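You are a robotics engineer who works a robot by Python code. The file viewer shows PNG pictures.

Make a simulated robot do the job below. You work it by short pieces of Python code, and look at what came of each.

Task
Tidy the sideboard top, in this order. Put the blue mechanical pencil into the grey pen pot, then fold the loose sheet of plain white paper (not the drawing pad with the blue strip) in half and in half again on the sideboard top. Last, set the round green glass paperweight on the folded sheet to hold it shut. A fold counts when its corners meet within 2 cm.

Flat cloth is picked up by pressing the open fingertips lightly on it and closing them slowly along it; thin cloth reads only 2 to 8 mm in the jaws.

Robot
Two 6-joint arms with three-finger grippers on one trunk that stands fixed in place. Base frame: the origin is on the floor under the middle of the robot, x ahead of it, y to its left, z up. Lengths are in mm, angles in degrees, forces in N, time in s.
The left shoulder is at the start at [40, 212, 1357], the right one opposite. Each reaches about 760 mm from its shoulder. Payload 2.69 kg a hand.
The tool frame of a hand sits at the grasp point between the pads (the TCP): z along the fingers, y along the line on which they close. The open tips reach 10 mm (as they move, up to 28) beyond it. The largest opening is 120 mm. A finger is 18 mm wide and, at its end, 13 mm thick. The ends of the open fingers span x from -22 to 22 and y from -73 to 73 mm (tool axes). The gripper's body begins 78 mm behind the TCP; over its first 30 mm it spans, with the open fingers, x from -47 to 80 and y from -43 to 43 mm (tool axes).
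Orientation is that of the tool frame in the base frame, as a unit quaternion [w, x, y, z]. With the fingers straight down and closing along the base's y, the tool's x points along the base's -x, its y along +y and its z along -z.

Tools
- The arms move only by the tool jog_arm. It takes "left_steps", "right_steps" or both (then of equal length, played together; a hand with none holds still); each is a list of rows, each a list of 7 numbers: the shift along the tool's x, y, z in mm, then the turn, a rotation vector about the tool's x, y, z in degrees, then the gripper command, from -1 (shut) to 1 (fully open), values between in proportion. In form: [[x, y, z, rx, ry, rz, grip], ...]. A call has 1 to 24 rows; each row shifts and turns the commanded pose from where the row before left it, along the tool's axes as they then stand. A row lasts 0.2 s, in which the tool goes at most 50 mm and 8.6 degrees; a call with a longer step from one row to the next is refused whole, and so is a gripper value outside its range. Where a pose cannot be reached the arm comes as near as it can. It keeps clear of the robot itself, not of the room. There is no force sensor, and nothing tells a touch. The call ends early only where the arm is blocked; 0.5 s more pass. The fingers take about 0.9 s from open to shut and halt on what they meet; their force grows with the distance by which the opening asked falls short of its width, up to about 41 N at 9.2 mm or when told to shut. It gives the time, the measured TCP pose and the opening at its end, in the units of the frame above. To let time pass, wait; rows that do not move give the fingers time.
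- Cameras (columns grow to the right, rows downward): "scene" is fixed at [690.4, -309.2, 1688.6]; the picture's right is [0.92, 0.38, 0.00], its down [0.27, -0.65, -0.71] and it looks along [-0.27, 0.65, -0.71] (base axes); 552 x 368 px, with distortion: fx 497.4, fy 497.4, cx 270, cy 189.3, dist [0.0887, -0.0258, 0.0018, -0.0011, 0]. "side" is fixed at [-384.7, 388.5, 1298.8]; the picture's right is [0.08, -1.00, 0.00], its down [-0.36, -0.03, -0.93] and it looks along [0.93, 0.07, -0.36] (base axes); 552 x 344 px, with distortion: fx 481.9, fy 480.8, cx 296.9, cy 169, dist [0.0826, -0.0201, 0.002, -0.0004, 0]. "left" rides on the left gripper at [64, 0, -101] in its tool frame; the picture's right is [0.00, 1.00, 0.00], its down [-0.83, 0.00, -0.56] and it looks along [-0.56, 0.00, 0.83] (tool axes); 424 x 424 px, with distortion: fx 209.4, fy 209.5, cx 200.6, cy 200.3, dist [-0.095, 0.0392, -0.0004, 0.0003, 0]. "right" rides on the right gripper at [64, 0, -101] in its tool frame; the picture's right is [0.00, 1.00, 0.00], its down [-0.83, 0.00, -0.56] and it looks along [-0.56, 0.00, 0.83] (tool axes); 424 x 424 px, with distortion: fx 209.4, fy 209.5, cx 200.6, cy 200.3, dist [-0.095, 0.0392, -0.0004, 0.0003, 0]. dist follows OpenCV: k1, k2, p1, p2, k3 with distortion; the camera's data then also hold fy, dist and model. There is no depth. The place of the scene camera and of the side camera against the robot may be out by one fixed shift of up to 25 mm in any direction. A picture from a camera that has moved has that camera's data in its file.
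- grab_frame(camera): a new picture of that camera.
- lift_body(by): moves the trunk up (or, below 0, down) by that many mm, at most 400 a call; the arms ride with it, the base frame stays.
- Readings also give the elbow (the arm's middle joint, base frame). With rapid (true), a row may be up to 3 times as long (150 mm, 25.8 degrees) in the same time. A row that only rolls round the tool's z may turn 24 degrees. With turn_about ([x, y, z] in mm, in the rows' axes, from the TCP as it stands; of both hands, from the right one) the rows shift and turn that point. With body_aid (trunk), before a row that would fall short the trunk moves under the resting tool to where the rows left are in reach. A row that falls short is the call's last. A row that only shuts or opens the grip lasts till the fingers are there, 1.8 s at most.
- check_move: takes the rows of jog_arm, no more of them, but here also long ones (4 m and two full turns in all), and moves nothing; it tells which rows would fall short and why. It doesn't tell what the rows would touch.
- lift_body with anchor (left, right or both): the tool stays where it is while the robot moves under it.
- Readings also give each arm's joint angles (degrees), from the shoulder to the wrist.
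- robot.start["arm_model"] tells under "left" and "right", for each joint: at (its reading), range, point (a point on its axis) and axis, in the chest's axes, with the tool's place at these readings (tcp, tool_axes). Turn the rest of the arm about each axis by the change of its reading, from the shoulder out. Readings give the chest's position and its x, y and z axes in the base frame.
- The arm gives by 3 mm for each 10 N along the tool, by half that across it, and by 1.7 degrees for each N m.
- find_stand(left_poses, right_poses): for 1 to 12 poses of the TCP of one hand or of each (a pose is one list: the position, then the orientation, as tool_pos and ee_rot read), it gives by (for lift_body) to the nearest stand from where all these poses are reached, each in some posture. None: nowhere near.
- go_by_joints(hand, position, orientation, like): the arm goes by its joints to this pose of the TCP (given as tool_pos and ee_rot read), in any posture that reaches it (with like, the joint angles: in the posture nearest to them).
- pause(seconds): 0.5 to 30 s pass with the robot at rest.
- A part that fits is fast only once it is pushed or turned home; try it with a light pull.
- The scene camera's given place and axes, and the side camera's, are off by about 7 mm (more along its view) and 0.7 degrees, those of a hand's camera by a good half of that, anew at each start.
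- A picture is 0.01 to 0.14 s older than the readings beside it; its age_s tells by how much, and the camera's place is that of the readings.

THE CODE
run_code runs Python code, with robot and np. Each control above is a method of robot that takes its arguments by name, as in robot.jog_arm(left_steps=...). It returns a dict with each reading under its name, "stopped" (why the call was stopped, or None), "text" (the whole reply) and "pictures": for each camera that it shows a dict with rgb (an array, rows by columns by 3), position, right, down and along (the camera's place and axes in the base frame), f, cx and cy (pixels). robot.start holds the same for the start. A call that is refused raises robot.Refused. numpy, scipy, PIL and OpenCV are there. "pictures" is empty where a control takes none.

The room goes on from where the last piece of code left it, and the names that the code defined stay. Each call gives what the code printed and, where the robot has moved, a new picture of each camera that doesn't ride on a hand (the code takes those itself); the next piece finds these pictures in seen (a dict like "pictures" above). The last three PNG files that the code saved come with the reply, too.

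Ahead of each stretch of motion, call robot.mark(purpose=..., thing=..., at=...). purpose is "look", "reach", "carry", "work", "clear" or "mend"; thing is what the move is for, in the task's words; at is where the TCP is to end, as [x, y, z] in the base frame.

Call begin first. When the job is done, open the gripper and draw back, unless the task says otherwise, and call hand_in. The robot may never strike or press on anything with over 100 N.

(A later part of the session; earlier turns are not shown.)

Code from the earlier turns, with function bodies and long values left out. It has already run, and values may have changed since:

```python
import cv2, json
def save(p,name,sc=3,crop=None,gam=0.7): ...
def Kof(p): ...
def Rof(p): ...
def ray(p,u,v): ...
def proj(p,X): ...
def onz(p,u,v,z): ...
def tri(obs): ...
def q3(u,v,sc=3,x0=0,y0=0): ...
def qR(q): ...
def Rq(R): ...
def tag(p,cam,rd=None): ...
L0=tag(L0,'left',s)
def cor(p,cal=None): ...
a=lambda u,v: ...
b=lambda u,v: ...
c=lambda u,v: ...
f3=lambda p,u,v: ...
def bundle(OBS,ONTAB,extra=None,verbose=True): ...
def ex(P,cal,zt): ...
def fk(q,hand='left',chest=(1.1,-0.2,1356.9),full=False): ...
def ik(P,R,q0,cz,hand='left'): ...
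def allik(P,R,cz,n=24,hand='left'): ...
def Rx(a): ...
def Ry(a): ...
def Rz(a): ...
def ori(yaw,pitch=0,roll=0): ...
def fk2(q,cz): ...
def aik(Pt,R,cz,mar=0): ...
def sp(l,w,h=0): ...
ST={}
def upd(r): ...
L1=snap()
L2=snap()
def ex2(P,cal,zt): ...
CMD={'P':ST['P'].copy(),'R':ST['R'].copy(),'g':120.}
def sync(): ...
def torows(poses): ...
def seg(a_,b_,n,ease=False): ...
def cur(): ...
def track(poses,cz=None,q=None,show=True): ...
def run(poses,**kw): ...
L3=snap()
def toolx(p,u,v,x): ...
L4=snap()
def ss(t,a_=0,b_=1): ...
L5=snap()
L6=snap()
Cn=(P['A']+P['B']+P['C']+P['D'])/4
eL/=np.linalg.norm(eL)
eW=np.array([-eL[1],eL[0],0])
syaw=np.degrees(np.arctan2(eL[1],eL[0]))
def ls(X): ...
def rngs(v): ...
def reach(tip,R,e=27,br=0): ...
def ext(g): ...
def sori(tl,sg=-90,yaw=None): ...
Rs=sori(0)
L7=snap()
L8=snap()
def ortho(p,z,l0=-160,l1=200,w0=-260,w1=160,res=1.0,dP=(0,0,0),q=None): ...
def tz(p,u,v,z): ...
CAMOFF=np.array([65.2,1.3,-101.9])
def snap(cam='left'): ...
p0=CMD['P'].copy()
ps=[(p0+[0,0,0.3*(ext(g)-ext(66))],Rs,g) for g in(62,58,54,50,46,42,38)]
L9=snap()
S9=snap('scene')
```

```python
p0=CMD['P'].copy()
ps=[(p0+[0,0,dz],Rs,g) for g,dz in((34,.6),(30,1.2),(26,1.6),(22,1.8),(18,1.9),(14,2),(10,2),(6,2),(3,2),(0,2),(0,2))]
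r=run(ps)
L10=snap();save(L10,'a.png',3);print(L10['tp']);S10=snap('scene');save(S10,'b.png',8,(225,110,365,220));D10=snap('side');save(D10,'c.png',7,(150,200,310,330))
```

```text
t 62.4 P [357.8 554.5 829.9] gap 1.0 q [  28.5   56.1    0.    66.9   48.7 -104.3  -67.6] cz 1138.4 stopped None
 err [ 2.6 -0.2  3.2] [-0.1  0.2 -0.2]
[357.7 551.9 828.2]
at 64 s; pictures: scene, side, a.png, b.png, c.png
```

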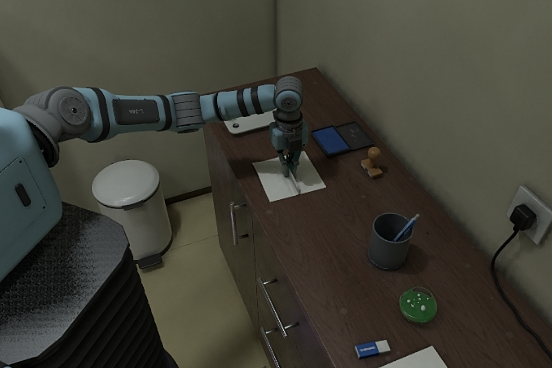

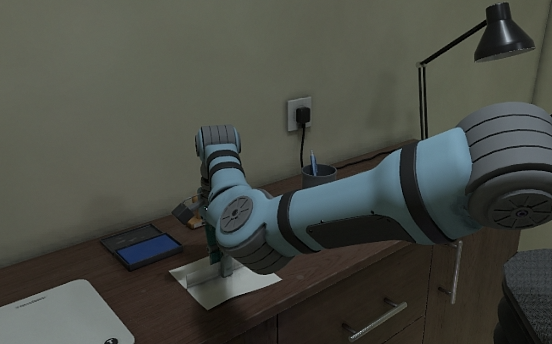

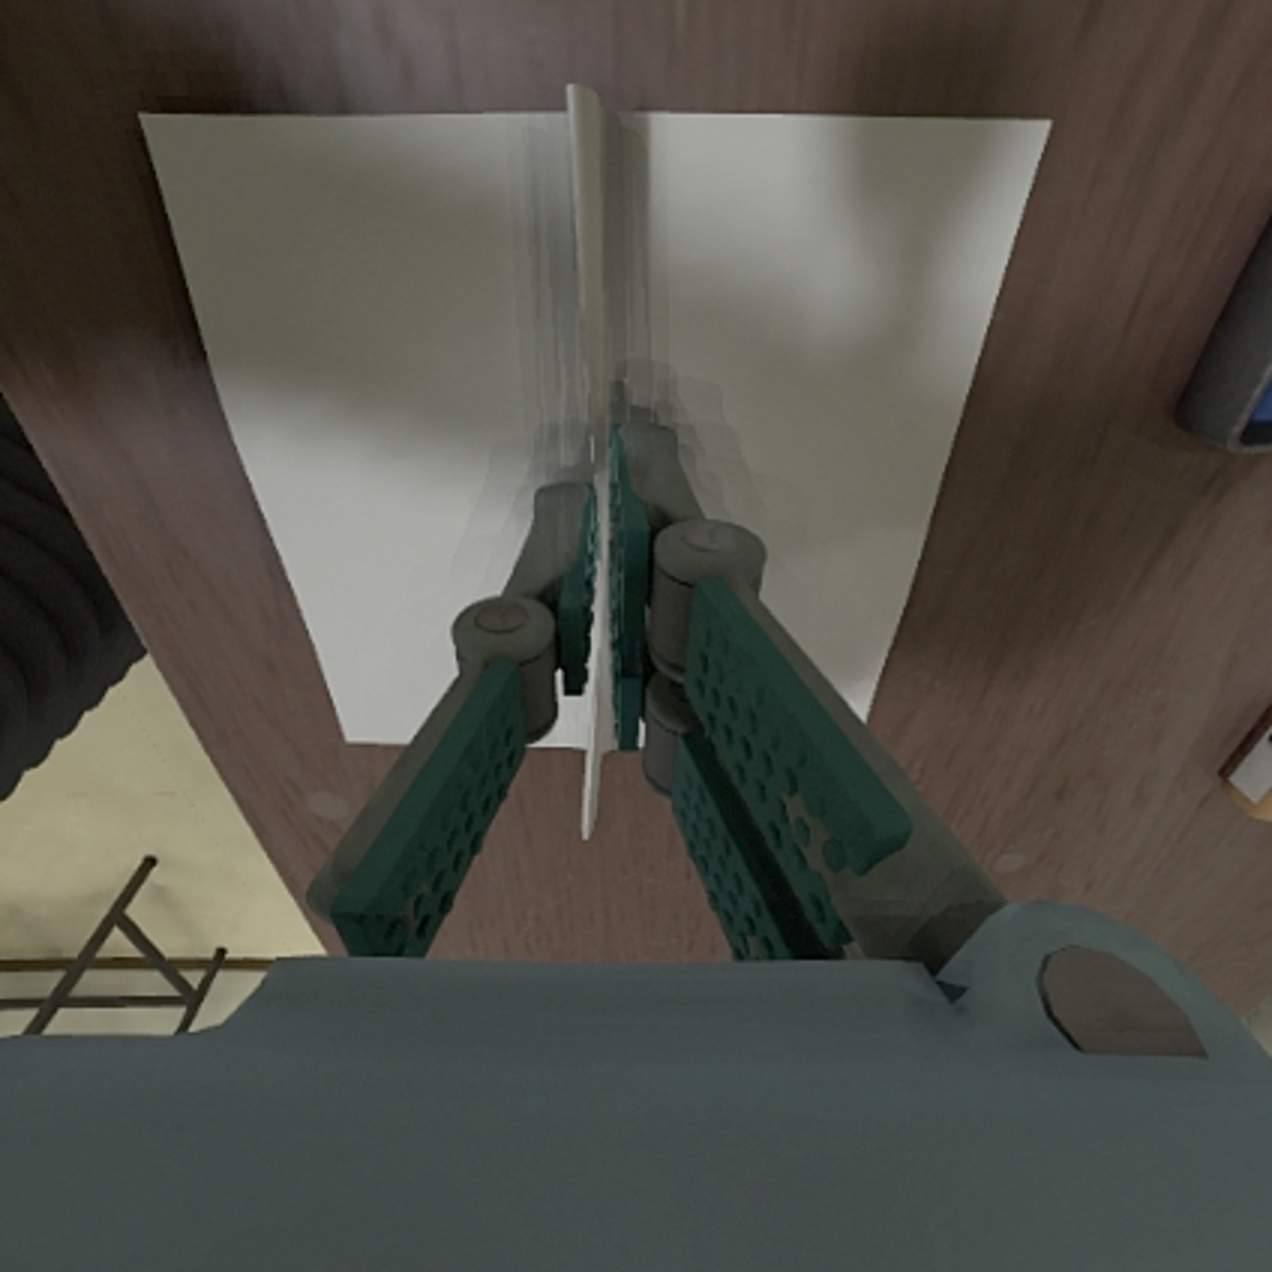

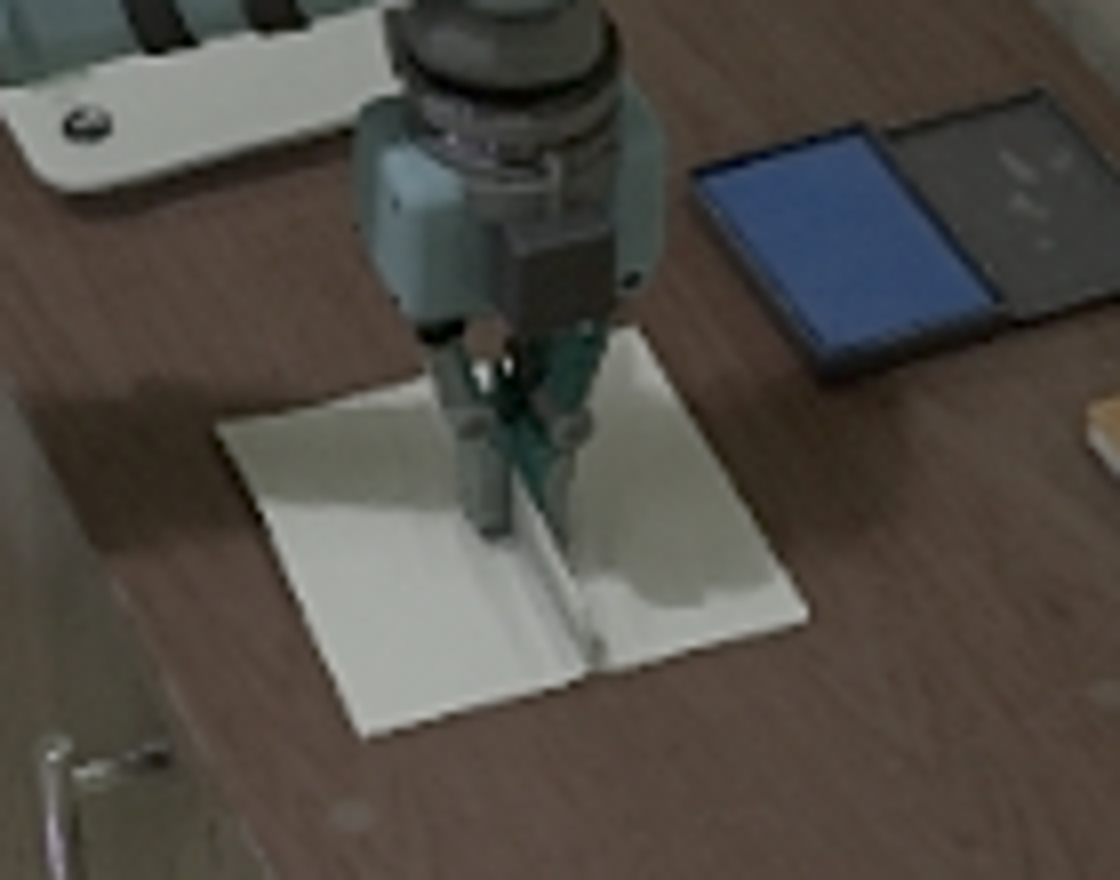

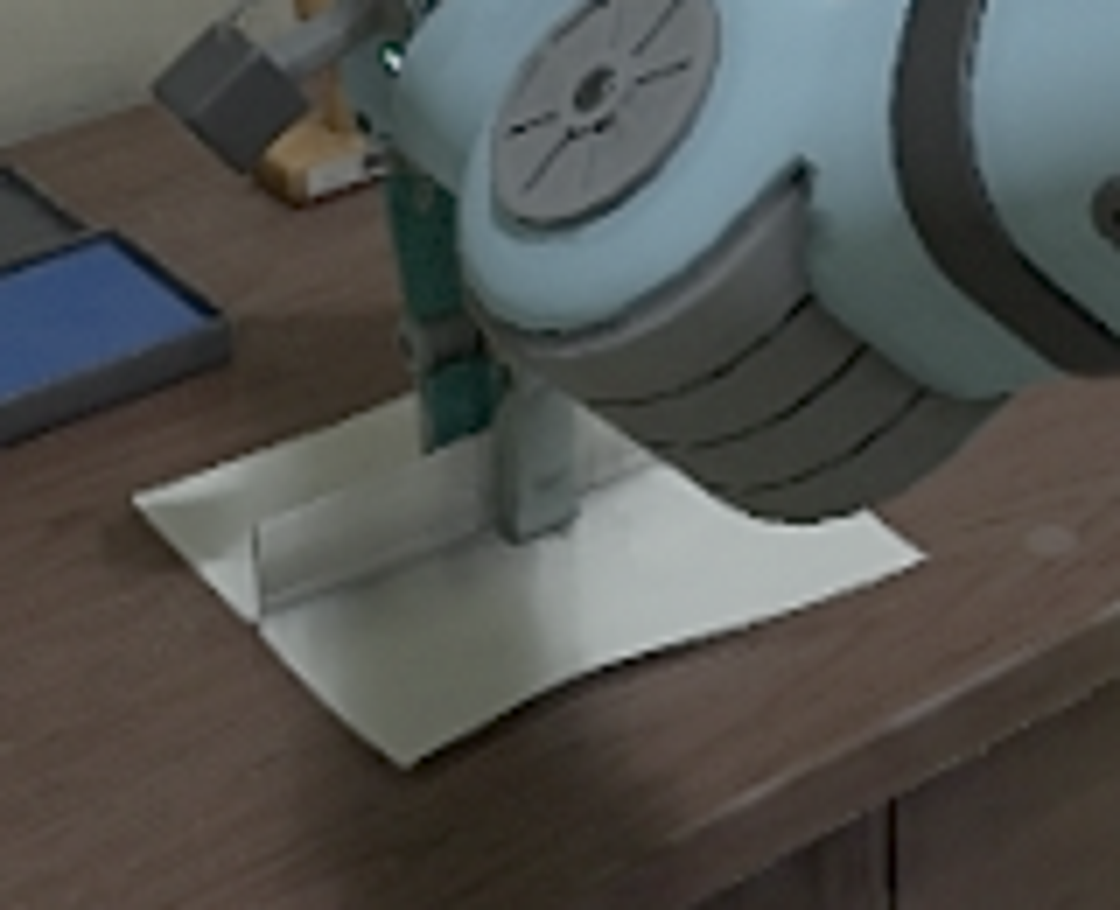

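```python
print(tz(L10,139,112,28),tz(L10,1051,121,28),tz(L10,345,742,28))
p0=CMD['P'].copy();n=8;ps=[]
for i in range(1,n+1):
    t=i/n;ps.append((p0+[0,0,88*(.5*t+.5*ss(t))]-60*ss(t,.3,1)*eW+10*ss(t,.3,1)*eL,sori(8*ss(t,.3,1)),0))
ok,qs=track(ps);print(ok,robot.check_move(left_steps=torows(ps))['text'])
```

```text
[ 75.  -76.8  28. ] [74.3 74.8 28. ] [-70.7 -74.3  28. ]
0 [355.2 554.7 834.1] [  27.8   57.3    0.    68.1   50.3 -104.7  -66.7] dq 2 elb z 1011
1 [355.2 554.7 844.6] [  28.6   57.9    0.    68.9   50.7 -106.2  -66.3] dq 2 elb z 1015
2 [356.7 553.5 857.2] [  29.9   58.4    0.    70.1   51.  -108.   -65.6] dq 2 elb z 1019
3 [364.7 547.3 870.7] [  31.5   58.     0.    72.6   50.1 -109.9  -63.8] dq 3 elb z 1020
4 [376.5 537.9 884.3] [  33.6   56.7    0.    75.6   48.3 -111.8  -61.8] dq 3 elb z 1020
5 [389.  528.  896.9] [  35.9   54.8    0.    78.2   45.7 -113.7  -60.2] dq 3 elb z 1018
6 [398.9 520.2 907.4] [-42.2 126.9   0.   79.9 127.9 -48.2 -54.4] dq 82 elb z 1250
7 [402.9 517.  914.7] [-41.2 127.6   0.   80.6 127.4 -48.4 -53.3] dq 1 elb z 1255
False left hand would fall short: row 8 (row 8: joint 5 at its end (1 is at the shoulder); short by 11.0 mm and 1.0 degrees; another posture of the arm reaches the last pose; with body_aid the robot looks for a place from which the rows are in reach)
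at 68 s; pictures: scene, side
```

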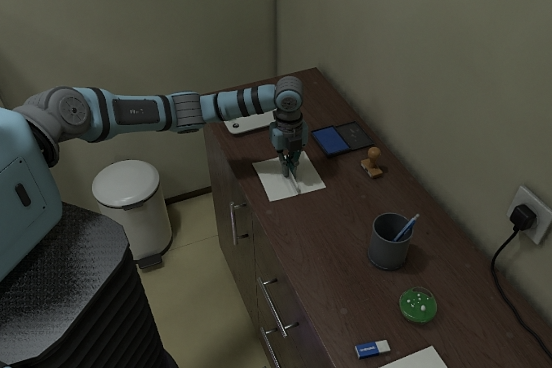

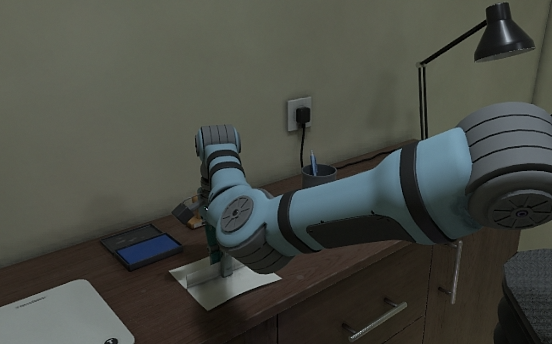

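```python
robot.mark(purpose='work',thing='first fold of the sheet',at=[float(x) for x in ST['P']+[0,0,85]])
r=robot.lift_body(by=85);upd(r)
def views(cs=(225,95,395,235),cd=(140,170,330,330)):
    L=snap();S=snap('scene');D=snap('side');save(L,'a.png',3);save(S,'b.png',7,cs);save(D,'c.png',6,cd);print('tp',L['tp'],ls(L['tp']));return L,S,D
L11,S11,D11=views()
```

```text
t 69.8 P [358.5 554.1 912.9] gap 2.3 q [  28.4   56.2    0.    67.2   48.9 -104.5  -67.3] cz 1221.8 stopped None
tp [355.7 554.2 912.1] [  0.4  -0.8 114.6]
at 70 s; pictures: scene, side, a.png, b.png, c.png
```

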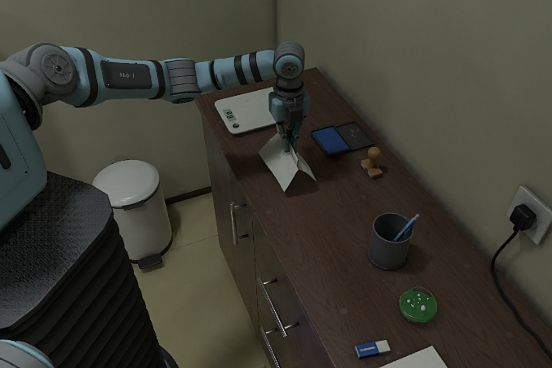

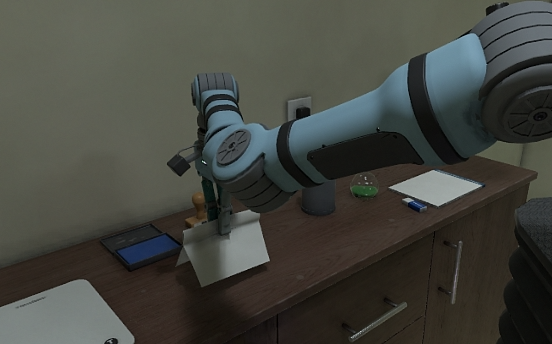

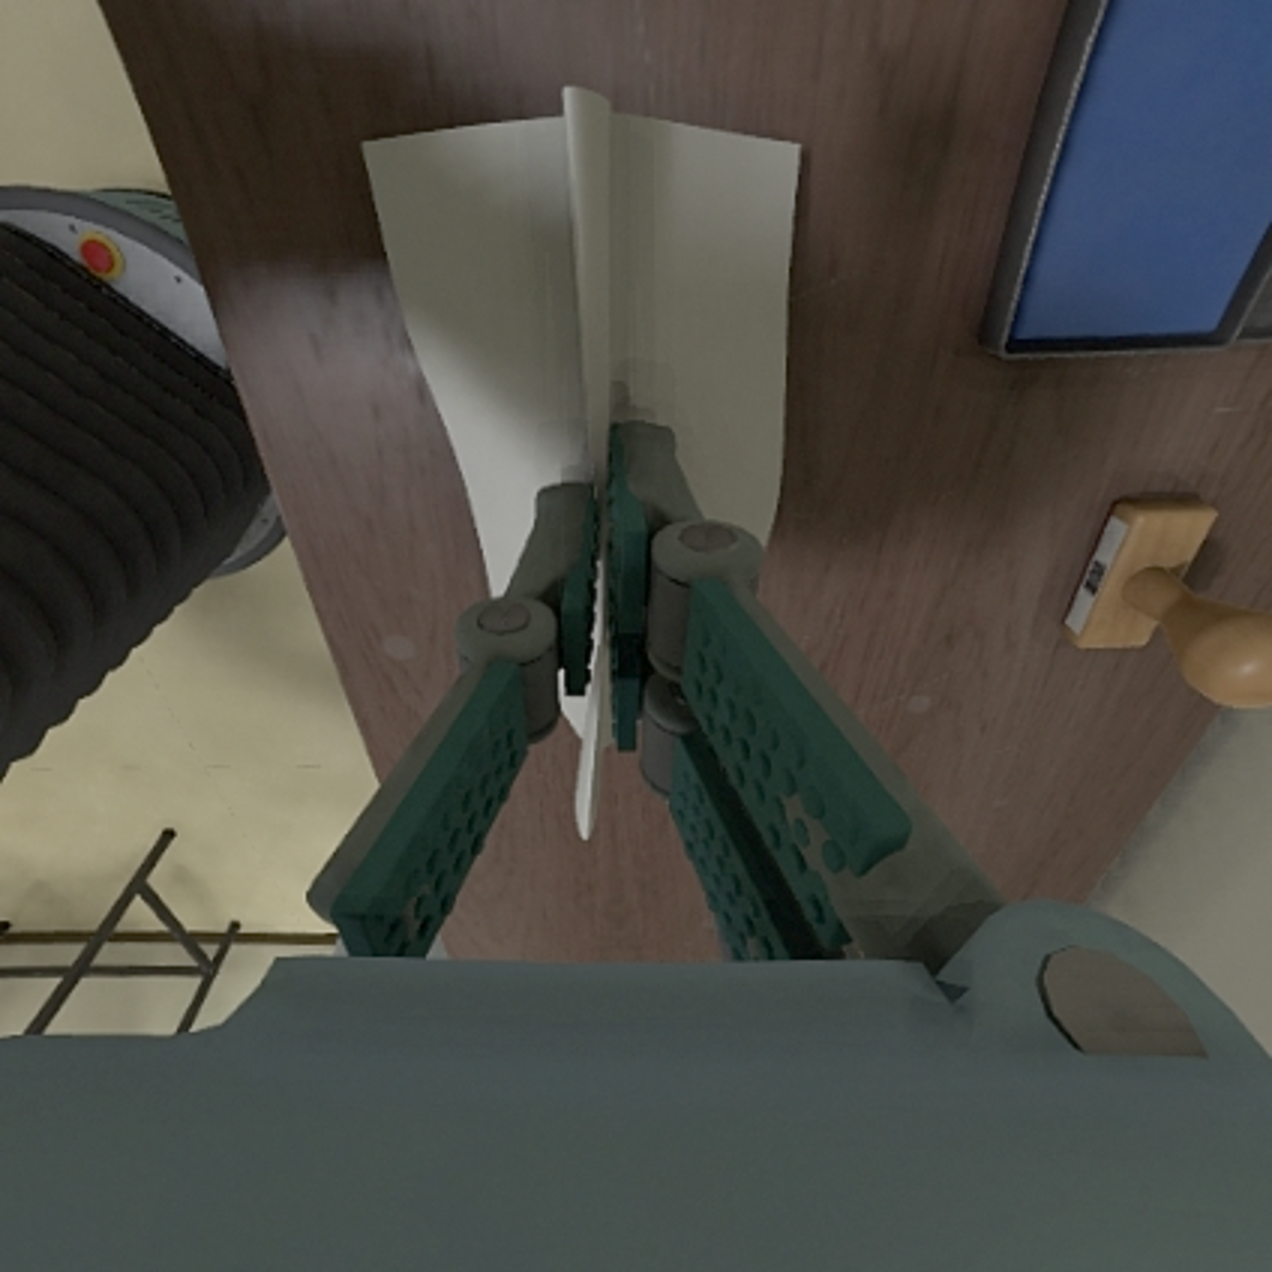

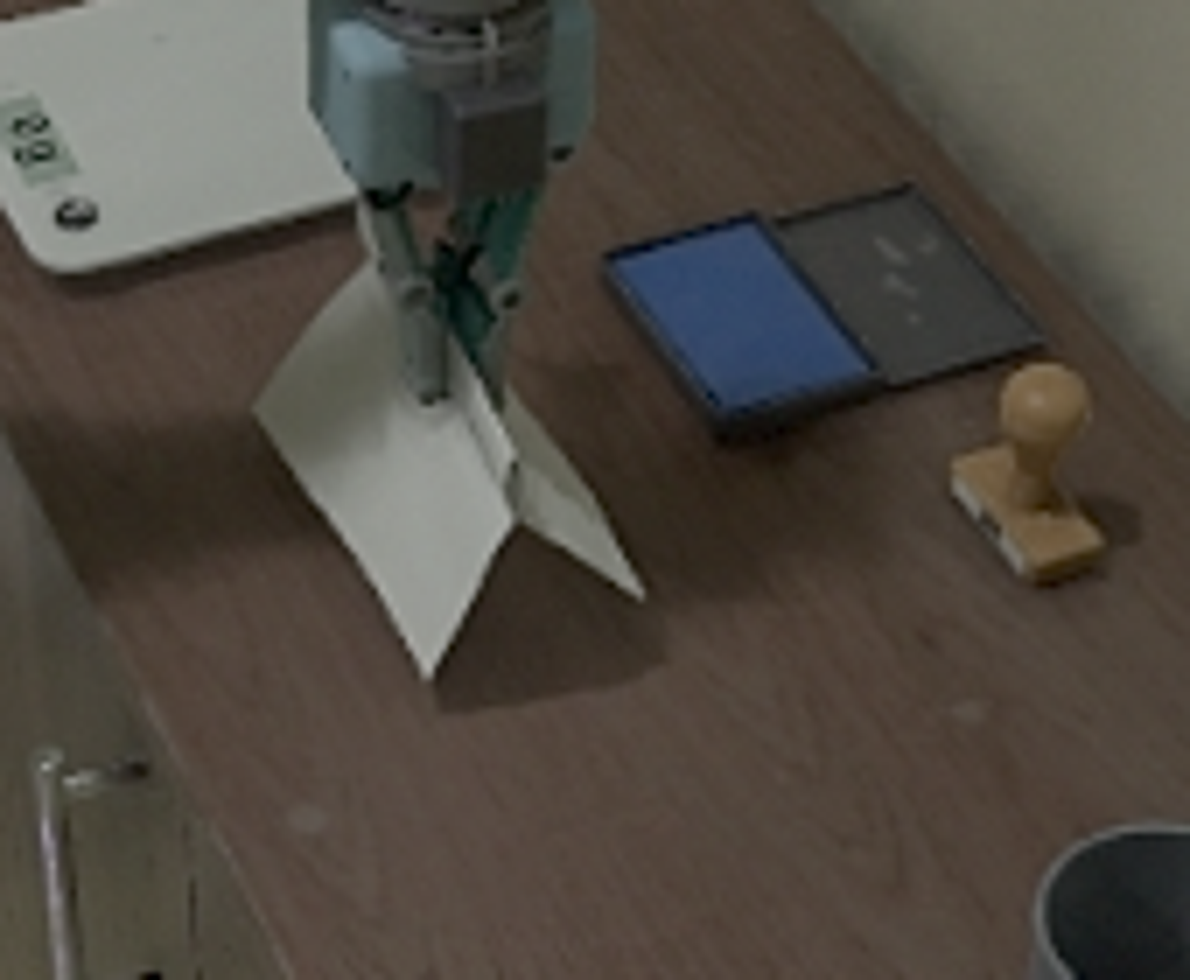

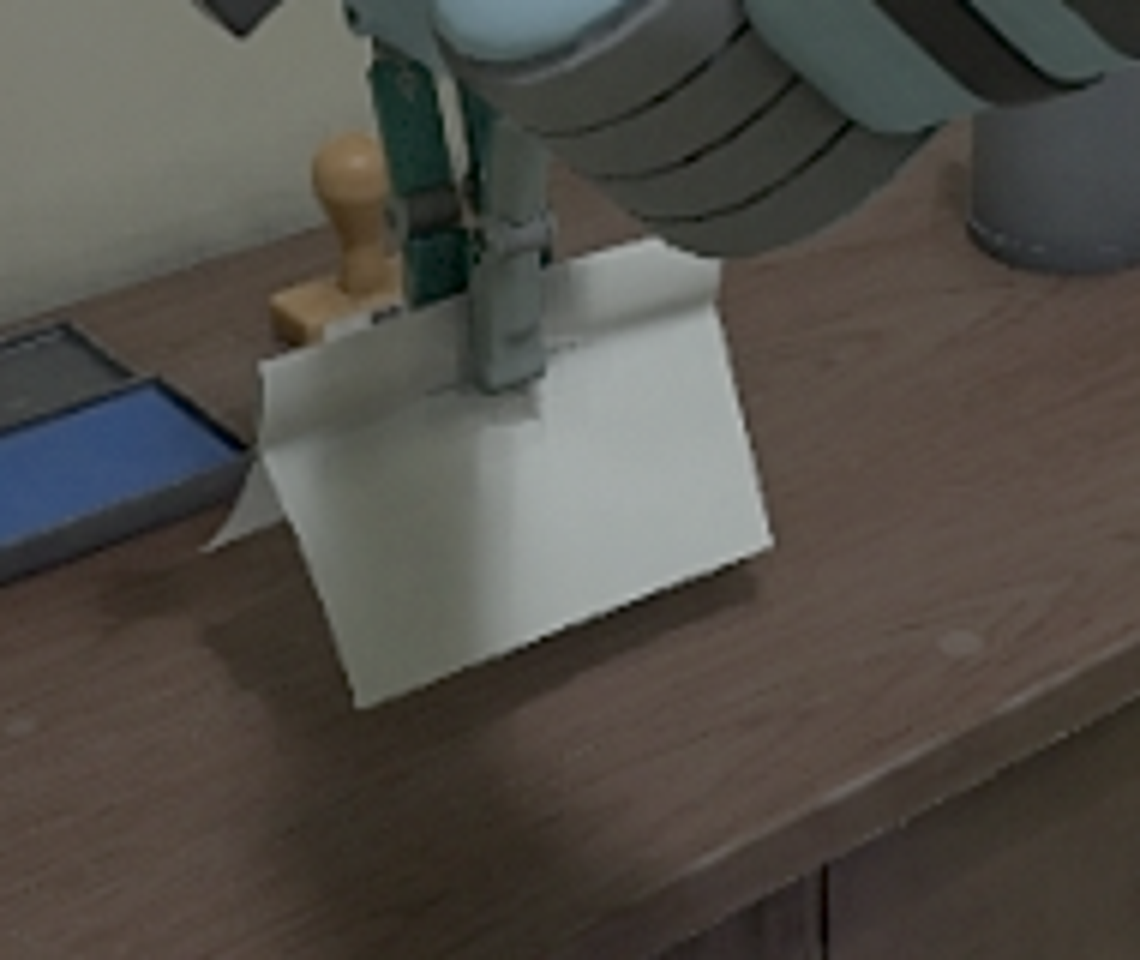

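```python
sb=lambda p,u,v,cs=(225,95),sc=7:(cor(p),*q3(u,v,sc,*cs)); sd=lambda p,u,v,cd=(140,170),sc=6:(cor(p),*q3(u,v,sc,*cd)); sl_=lambda p,u,v:(cor(p),*q3(u,v))
def intool(L,X): return L['tR'].T@(X-L['tp'])
for n,o in {'A':[sb(S11,252,410),sd(D11,358,709),sl_(L11,362,142)],'B':[sb(S11,428,683),sd(D11,773,545)],'D':[sd(D11,200,551),sl_(L11,801,145)],
 'apexL':[sd(D11,261,362),sl_(L11,568,87)],'apexR':[sb(S11,516,462),sl_(L11,585,838)],'baseR':[sb(S11,517,522),sd(D11,716,305)]}.items():
    X,e=tri(o);print(n,intool(L11,X),e,ls(X))
print('lateral tilts (ridge radial)')
for l,w,h in[(-20,-120,15),(-20,-160,15),(-20,-80,15),(-20,-120,90),(-50,-120,15),(-50,-120,90)]:
  for yw in (0,):
    for ro in(-55,-45,0,45,55):
        R=ori(syaw+yw,0,ro);print((l,w,h),ro,R[:,2],reach(sp(l,w,h),R))
```

```text
A [ 73.3 -52.7  80.9] [4.7, 1.9, 4.8] [-52.3  72.9  34.1]
B [-73.6 -32.9  95.6] [0.1, 0.1] [-32.8 -74.   18.8]
D [74.3 47.4 80.1] [0.7, 0.7] [47.8 73.6 34.7]
apexL [73.7 -4.4 -3.8] [0.1, 0.1] [ -3.8  72.9 118.7]
apexR [-75.5  -4.   -0.4] [0.5, 0.5] [ -3.7 -76.3 114.8]
baseR [-75.4  -2.   26.8] [0.4, 0.4] [ -1.8 -76.1  87.6]
lateral tilts (ridge radial)
(-20, -120, 15) -55 [ 0.6 -0.6 -0.6] 880-900,1010-1220
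(-20, -120, 15) -45 [ 0.5 -0.5 -0.7] 880-1270
(-20, -120, 15) 0 [ 0.  0. -1.] 1160-1340
(-20, -120, 15) 45 [-0.5  0.5 -0.7] 1130-1150
(-20, -120, 15) 55 [-0.6  0.6 -0.6] -
(-20, -160, 15) -55 [ 0.6 -0.6 -0.6] 880-1240
(-20, -160, 15) -45 [ 0.5 -0.5 -0.7] 880-1280
(-20, -160, 15) 0 [ 0.  0. -1.] 1170-1330
(-20, -160, 15) 45 [-0.5  0.5 -0.7] -
(-20, -160, 15) 55 [-0.6  0.6 -0.6] -
(-20, -80, 15) -55 [ 0.6 -0.6 -0.6] 1040-1200
(-20, -80, 15) -45 [ 0.5 -0.5 -0.7] 880-920,1060-1250
(-20, -80, 15) 0 [ 0.  0. -1.] 1150-1350
(-20, -80, 15) 45 [-0.5  0.5 -0.7] 1160-1190
(-20, -80, 15) 55 [-0.6  0.6 -0.6] 1120-1130
(-20, -120, 90) -55 [ 0.6 -0.6 -0.6] 890-980,1080-1300
(-20, -120, 90) -45 [ 0.5 -0.5 -0.7] 950-1340
(-20, -120, 90) 0 [ 0.  0. -1.] 1240-1370
(-20, -120, 90) 45 [-0.5  0.5 -0.7] 1210-1220
(-20, -120, 90) 55 [-0.6  0.6 -0.6] -
(-50, -120, 15) -55 [ 0.6 -0.6 -0.6] 1090-1270
(-50, -120, 15) -45 [ 0.5 -0.5 -0.7] 880-880,1100-1310
(-50, -120, 15) 0 [ 0.  0. -1.] 1180-1370
(-50, -120, 15) 45 [-0.5  0.5 -0.7] 1180-1210
(-50, -120, 15) 55 [-0.6  0.6 -0.6] -
(-50, -120, 90) -55 [ 0.6 -0.6 -0.6] 880-900,1160-1340
(-50, -120, 90) -45 [ 0.5 -0.5 -0.7] 920-950,1170-1370
(-50, -120, 90) 0 [ 0.  0. -1.] 1250-1370
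(-50, -120, 90) 45 [-0.5  0.5 -0.7] 1260-1290
(-50, -120, 90) 55 [-0.6  0.6 -0.6] 1220-1220
at 70 s; pictures: none, as the robot has not moved
```

```python
TIP=27.0
def tp_pose(l,w,h,tl,sg=-90,g=0,yaw=None):
    R=sori(tl,sg,yaw);return (sp(l,w,h)-TIP*R[:,2],R,g)
def tipof(p,R): return ls(p+TIP*R[:,2])
sync();print(tipof(CMD['P'],CMD['R']))
def curve(keys,n,ease=.5,g=0,yaw=None):
    # keys: rows of (l,w,h,tilt,spin); smooth curve through them
    from scipy.interpolate import PchipInterpolator
    K=np.array(keys,float);d=np.diff(K,axis=0);seglen=np.maximum(np.linalg.norm(d[:,:3],axis=1)/28,np.linalg.norm(d[:,3:5],axis=1)/7)
    u=np.r_[0,np.cumsum(seglen)];f=PchipInterpolator(u/u[-1],K);out=[]
    for i in range(1,n+1):
        t=i/n;k=f((1-ease)*t+ease*ss(t));out.append(tp_pose(*k[:5],g=(k[5] if len(k)>5 else g),yaw=yaw))
    return out
def chk(ps,show=True,cz=None,q=None):
    ok,qs=track(ps,show=show,cz=cz,q=q);rows=np.array(torows(ps));print(ok,'max step',np.linalg.norm(rows[:,:3],axis=1).max().round(1),np.linalg.norm(rows[:,3:6],axis=1).max().round(1));return qs
t0=tipof(CMD['P'],CMD['R'])
for W,Lc in((-130,10),(-150,10),(-150,30)):
  for cz in(1222,1260):
    ps=curve([(*t0,0,-90),(15,W*.55,92,22,-90),(Lc,W,92,55,-90)],9)
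    ps+=curve([(Lc,W,92,55,-90),(Lc-15,W,70,52,-90),(Lc-60,W,30,38,-90),(Lc-80,W,10,24,-90)],8)
    print(W,Lc,cz);qs=chk(ps,False,cz);print([None if q is None else (round(q[1]),round(q[5])) for q in qs])
```

```text
[ 2.4 -2.7 88.5]
-130 10 1222
True max step 20.7 7.6
[(56, -102), (56, -99), (55, -95), (53, -92), (49, -89), (45, -87), (39, -83), (35, -79), (31, -76), (31, -75), (30, -76), (29, -79), (29, -83), (30, -86), (31, -89), (32, -92), (33, -94)]
-130 10 1260
True max step 20.7 7.6
[(53, -97), (53, -93), (51, -90), (49, -87), (45, -84), (40, -80), (35, -76), (31, -72), (28, -68), (27, -67), (26, -68), (26, -70), (26, -74), (27, -78), (28, -82), (29, -84), (29, -86)]
-150 10 1222
True max step 23.9 7.6
[(56, -102), (55, -100), (53, -97), (50, -94), (45, -92), (40, -89), (34, -85), (30, -80), (26, -76), (26, -76), (25, -77), (24, -79), (24, -84), (25, -88), (26, -91), (27, -94), (28, -95)]
-150 10 1260
True max step 23.9 7.6
[(53, -97), (52, -94), (49, -91), (46, -88), (42, -86), (36, -82), (31, -77), (26, -72), (23, -68), (23, -68), (22, -68), (21, -71), (22, -75), (22, -79), (23, -83), (24, -86), (25, -88)]
-150 30 1222
True max step 23.9 7.6
[(56, -102), (55, -99), (53, -97), (50, -94), (45, -91), (40, -88), (35, -83), (30, -78), (28, -74), (27, -74), (26, -75), (26, -77), (26, -82), (27, -86), (27, -89), (28, -92), (29, -93)]
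-150 30 1260
True max step 23.9 7.6
[(53, -97), (52, -94), (50, -91), (46, -88), (42, -85), (36, -81), (31, -76), (27, -71), (25, -66), (24, -66), (23, -67), (23, -69), (23, -74), (24, -78), (25, -81), (25, -84), (26, -86)]
at 70 s; pictures: none, as the robot has not moved
```

```python
W=-135;Lc=30
ps=curve([(*t0,0,-90),(15,W*.55,92,22,-90),(Lc,W,94,55,-90)],9);chk(ps,False)
robot.mark(purpose='work',thing='first fold of the sheet',at=[float(x) for x in tp_pose(-50,W,3,24)[0]])
r=run(ps)
L12,S12,D12=views((255,115,425,255),(190,170,380,330))
```

```text
True max step 21.4 7.6
t 72.6 P [450.9 459.4 908.3] gap 1.6 q [  3.8  31.4   0.  108.9  -9.3 -73.8 -38.6] cz 1221.8 stopped None
 err [-0.4 -0.4  1.4] [ 0.  -0.5  0.1]
tp [449.5 460.7 907. ] [   7.  -133.1  109.5]
at 73 s; pictures: scene, side, a.png, b.png, c.png
```

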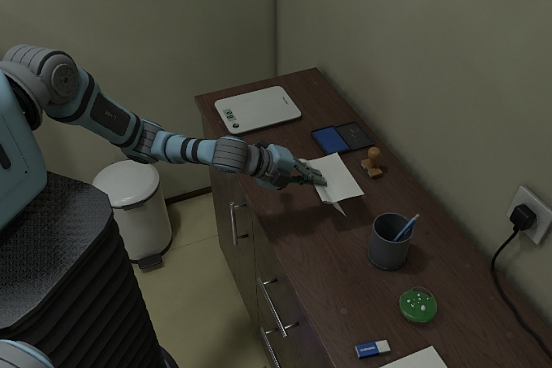

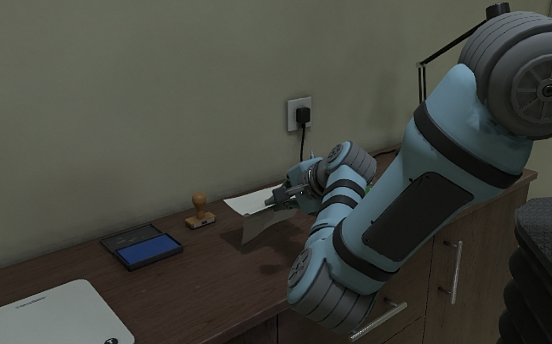

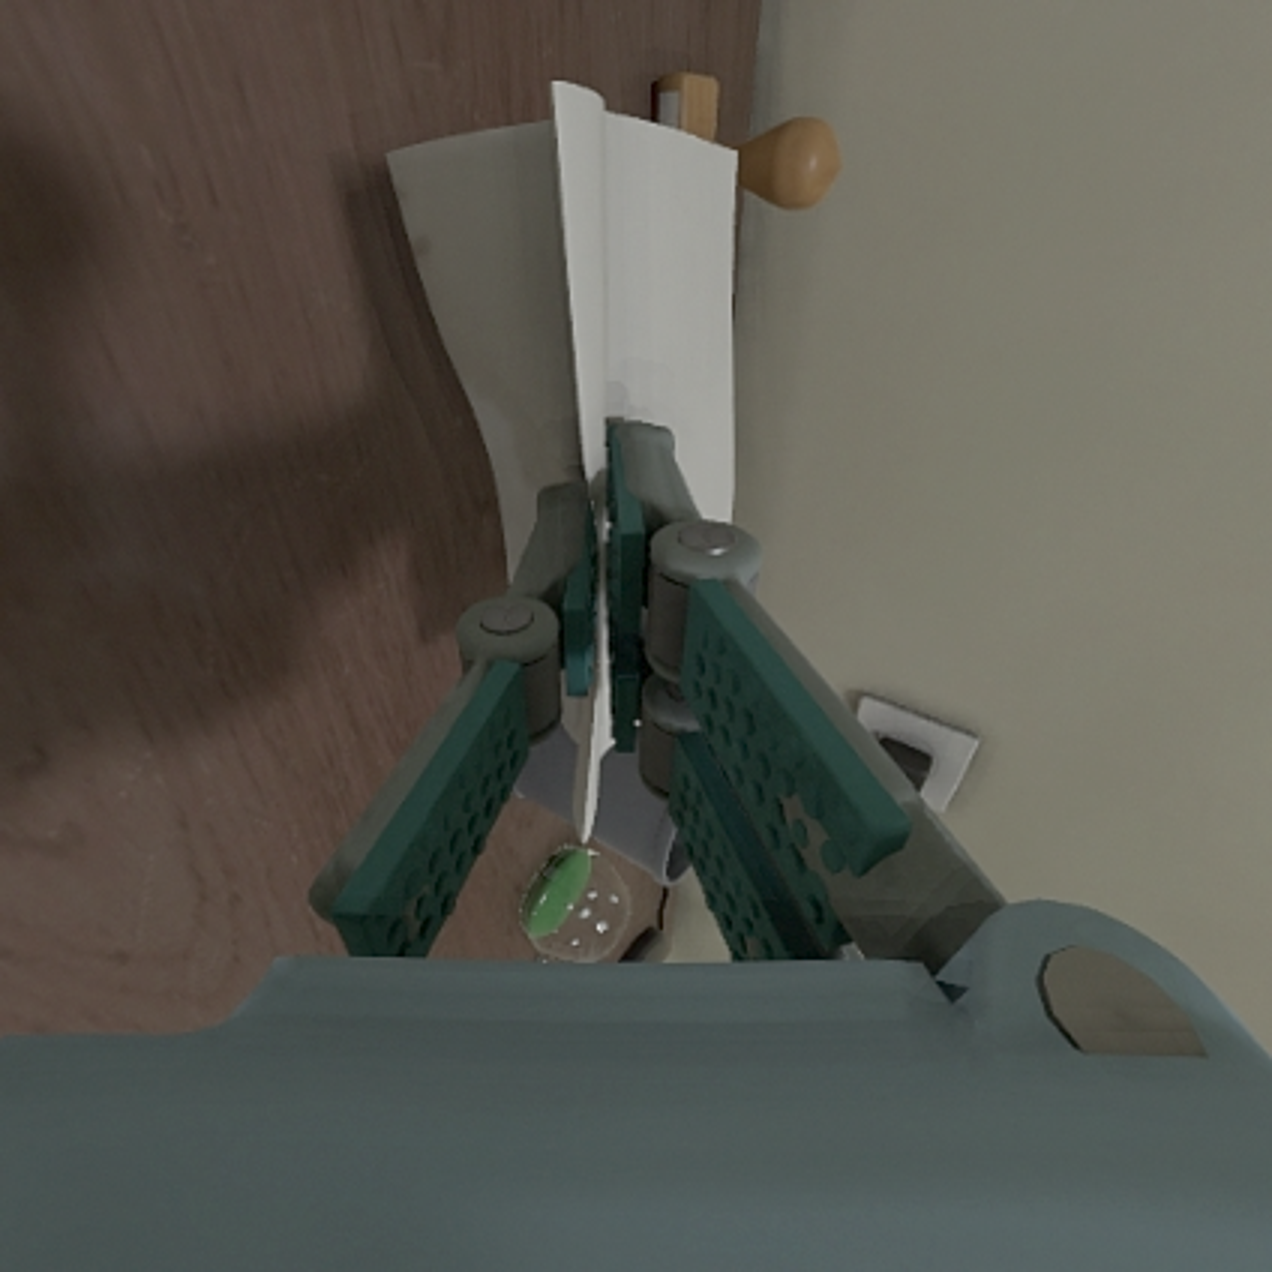

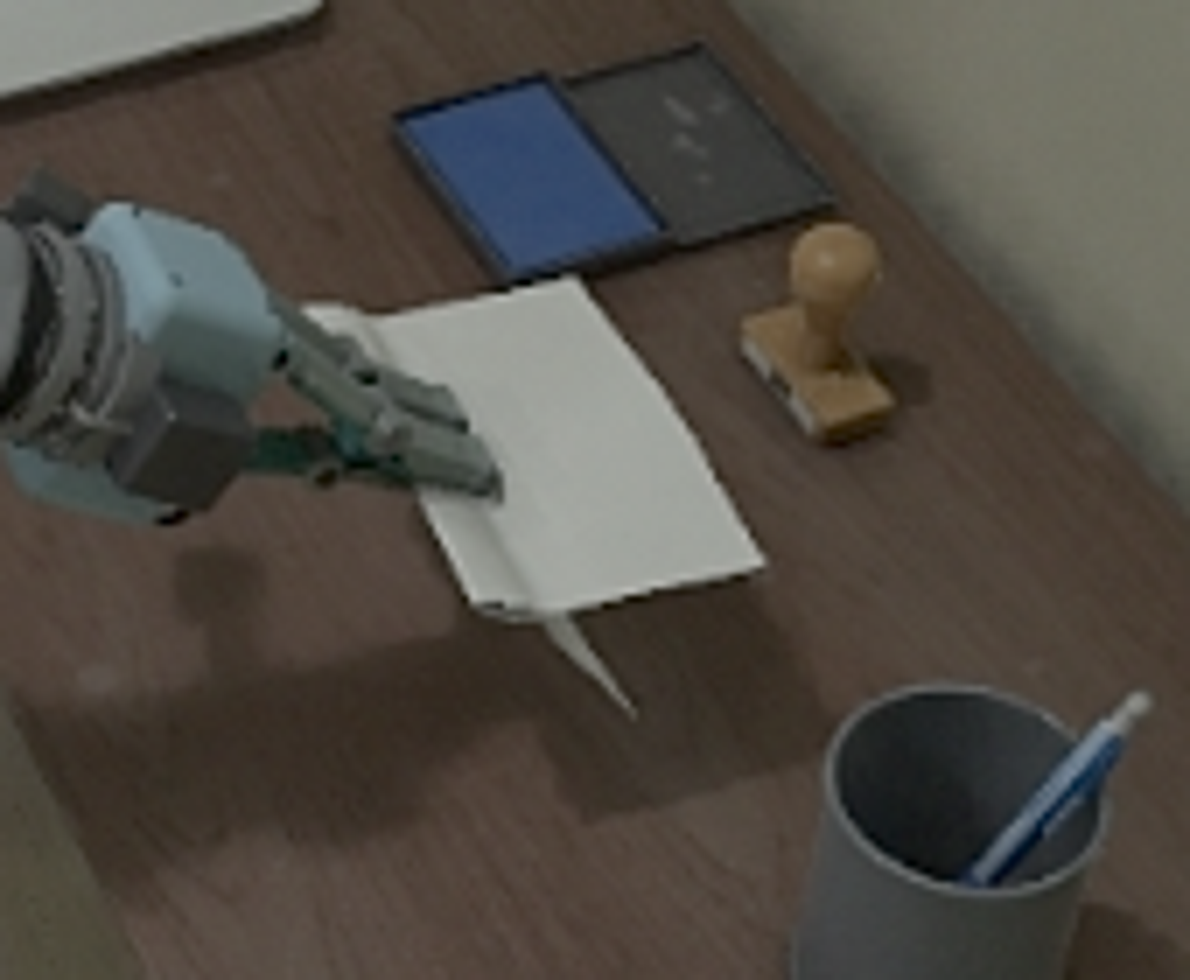

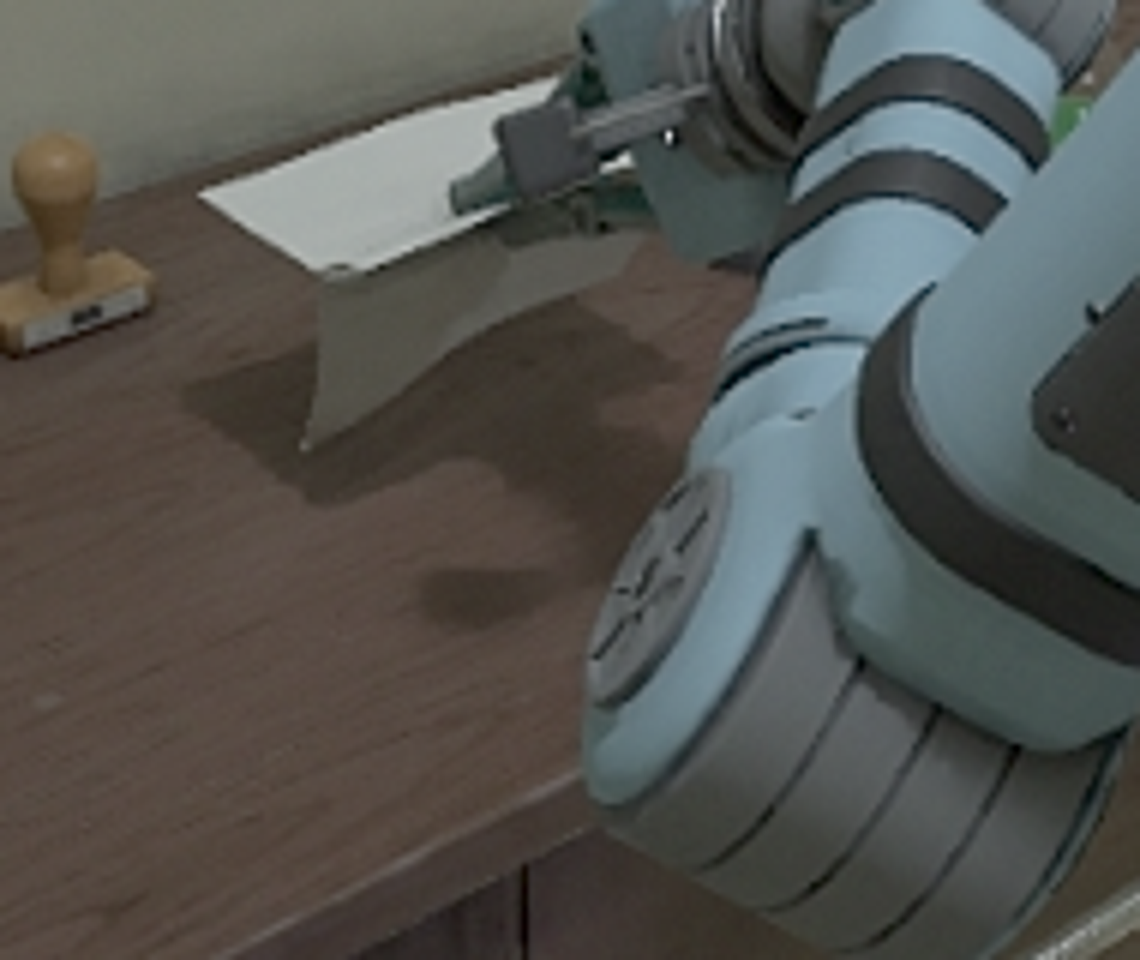

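```python
L13=snap();save(L13,'a.png',3)
for nm,L,pa,pd in(('L11',L11,(362,142),(801,145)),('L12',L12,(387,155),(737,152))):
    for (u,v) in(pa,pd):
        o,d=ray(cor(L),*q3(u,v));o=L['tR'].T@(o-L['tp']);d=L['tR'].T@d
        base=np.array([74,-1.5,26])
        ts=np.linspace(100,260,1600);X=o+ts[:,None]*d;dist=np.linalg.norm((X-base)[:,1:],axis=1);m=X[:,2]>30;i=np.argmin(np.abs(dist-77)+1e3*~m)
        print(nm,X[i],np.degrees(np.arctan2(X[i][1]-base[1],X[i][2]-base[2])))
```

```text
L11 [ 74.2 -57.1  79.2] -46.26805866182514
L11 [73.9 48.2 84.8] 40.2195399582729
L12 [ 71.6 -53.4  82.9] -42.360912477269146
L12 [72.8 33.7 94.5] 27.186924682526055
at 77 s; pictures: a.png
```

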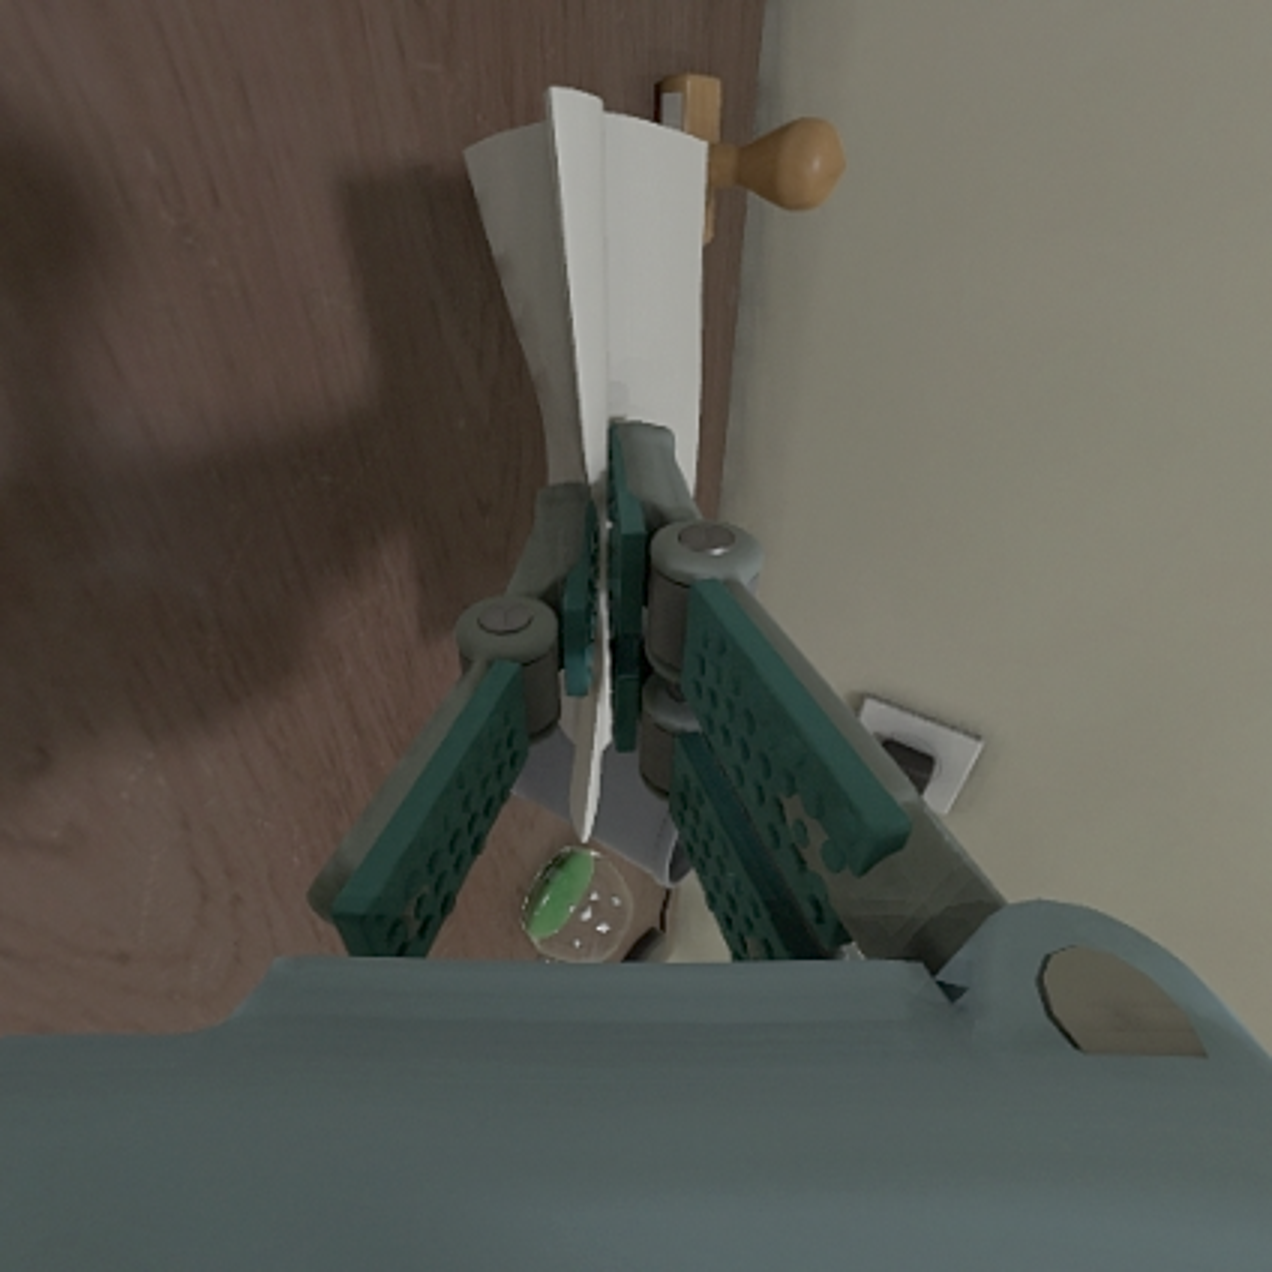

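```python
def flapang(L,u,v):
    o,d=ray(cor(L),u,v);o=L['tR'].T@(o-L['tp']);d=L['tR'].T@d
    base=np.array([74,-1.5,26]);ts=np.linspace(100,260,1600);X=o+ts[:,None]*d;dist=np.linalg.norm((X-base)[:,1:],axis=1);m=X[:,2]>30;i=np.argmin(np.abs(dist-77)+1e3*~m)
    return X[i],round(np.degrees(np.arctan2(X[i][1]-base[1],X[i][2]-base[2])),1)
print(flapang(L13,*q3(464,152)),flapang(L13,*q3(707,143)))
ims=[]
for k in range(3):
    r=robot.pause(seconds=3);upd(r);Lk=snap();ims.append(Lk['rgb'][10:200,130:270])
save(np.concatenate(ims,1),'a.png',4)
S13=snap('scene');save(S13,'b.png',7,(255,115,425,255))
```

```text
(array([ 73.1, -37.2,  94.3]), np.float64(-27.6)) (array([75.3, 25.7, 98. ]), np.float64(20.7))
t 83.7 P [450.8 459.7 908. ] gap 0.8 q [  3.9  31.5   0.  108.9  -9.  -74.  -38.7] cz 1221.7 stopped None
t 86.9 P [450.8 460.5 907.1] gap 1.5 q [  3.9  31.5   0.  108.9  -9.1 -73.9 -38.7] cz 1221.7 stopped None
t 90.1 P [450.6 460.2 907.1] gap 2.1 q [  3.9  31.5   0.  108.9  -9.  -74.  -38.7] cz 1221.7 stopped None
at 91 s; pictures: scene, side, a.png, b.png
```

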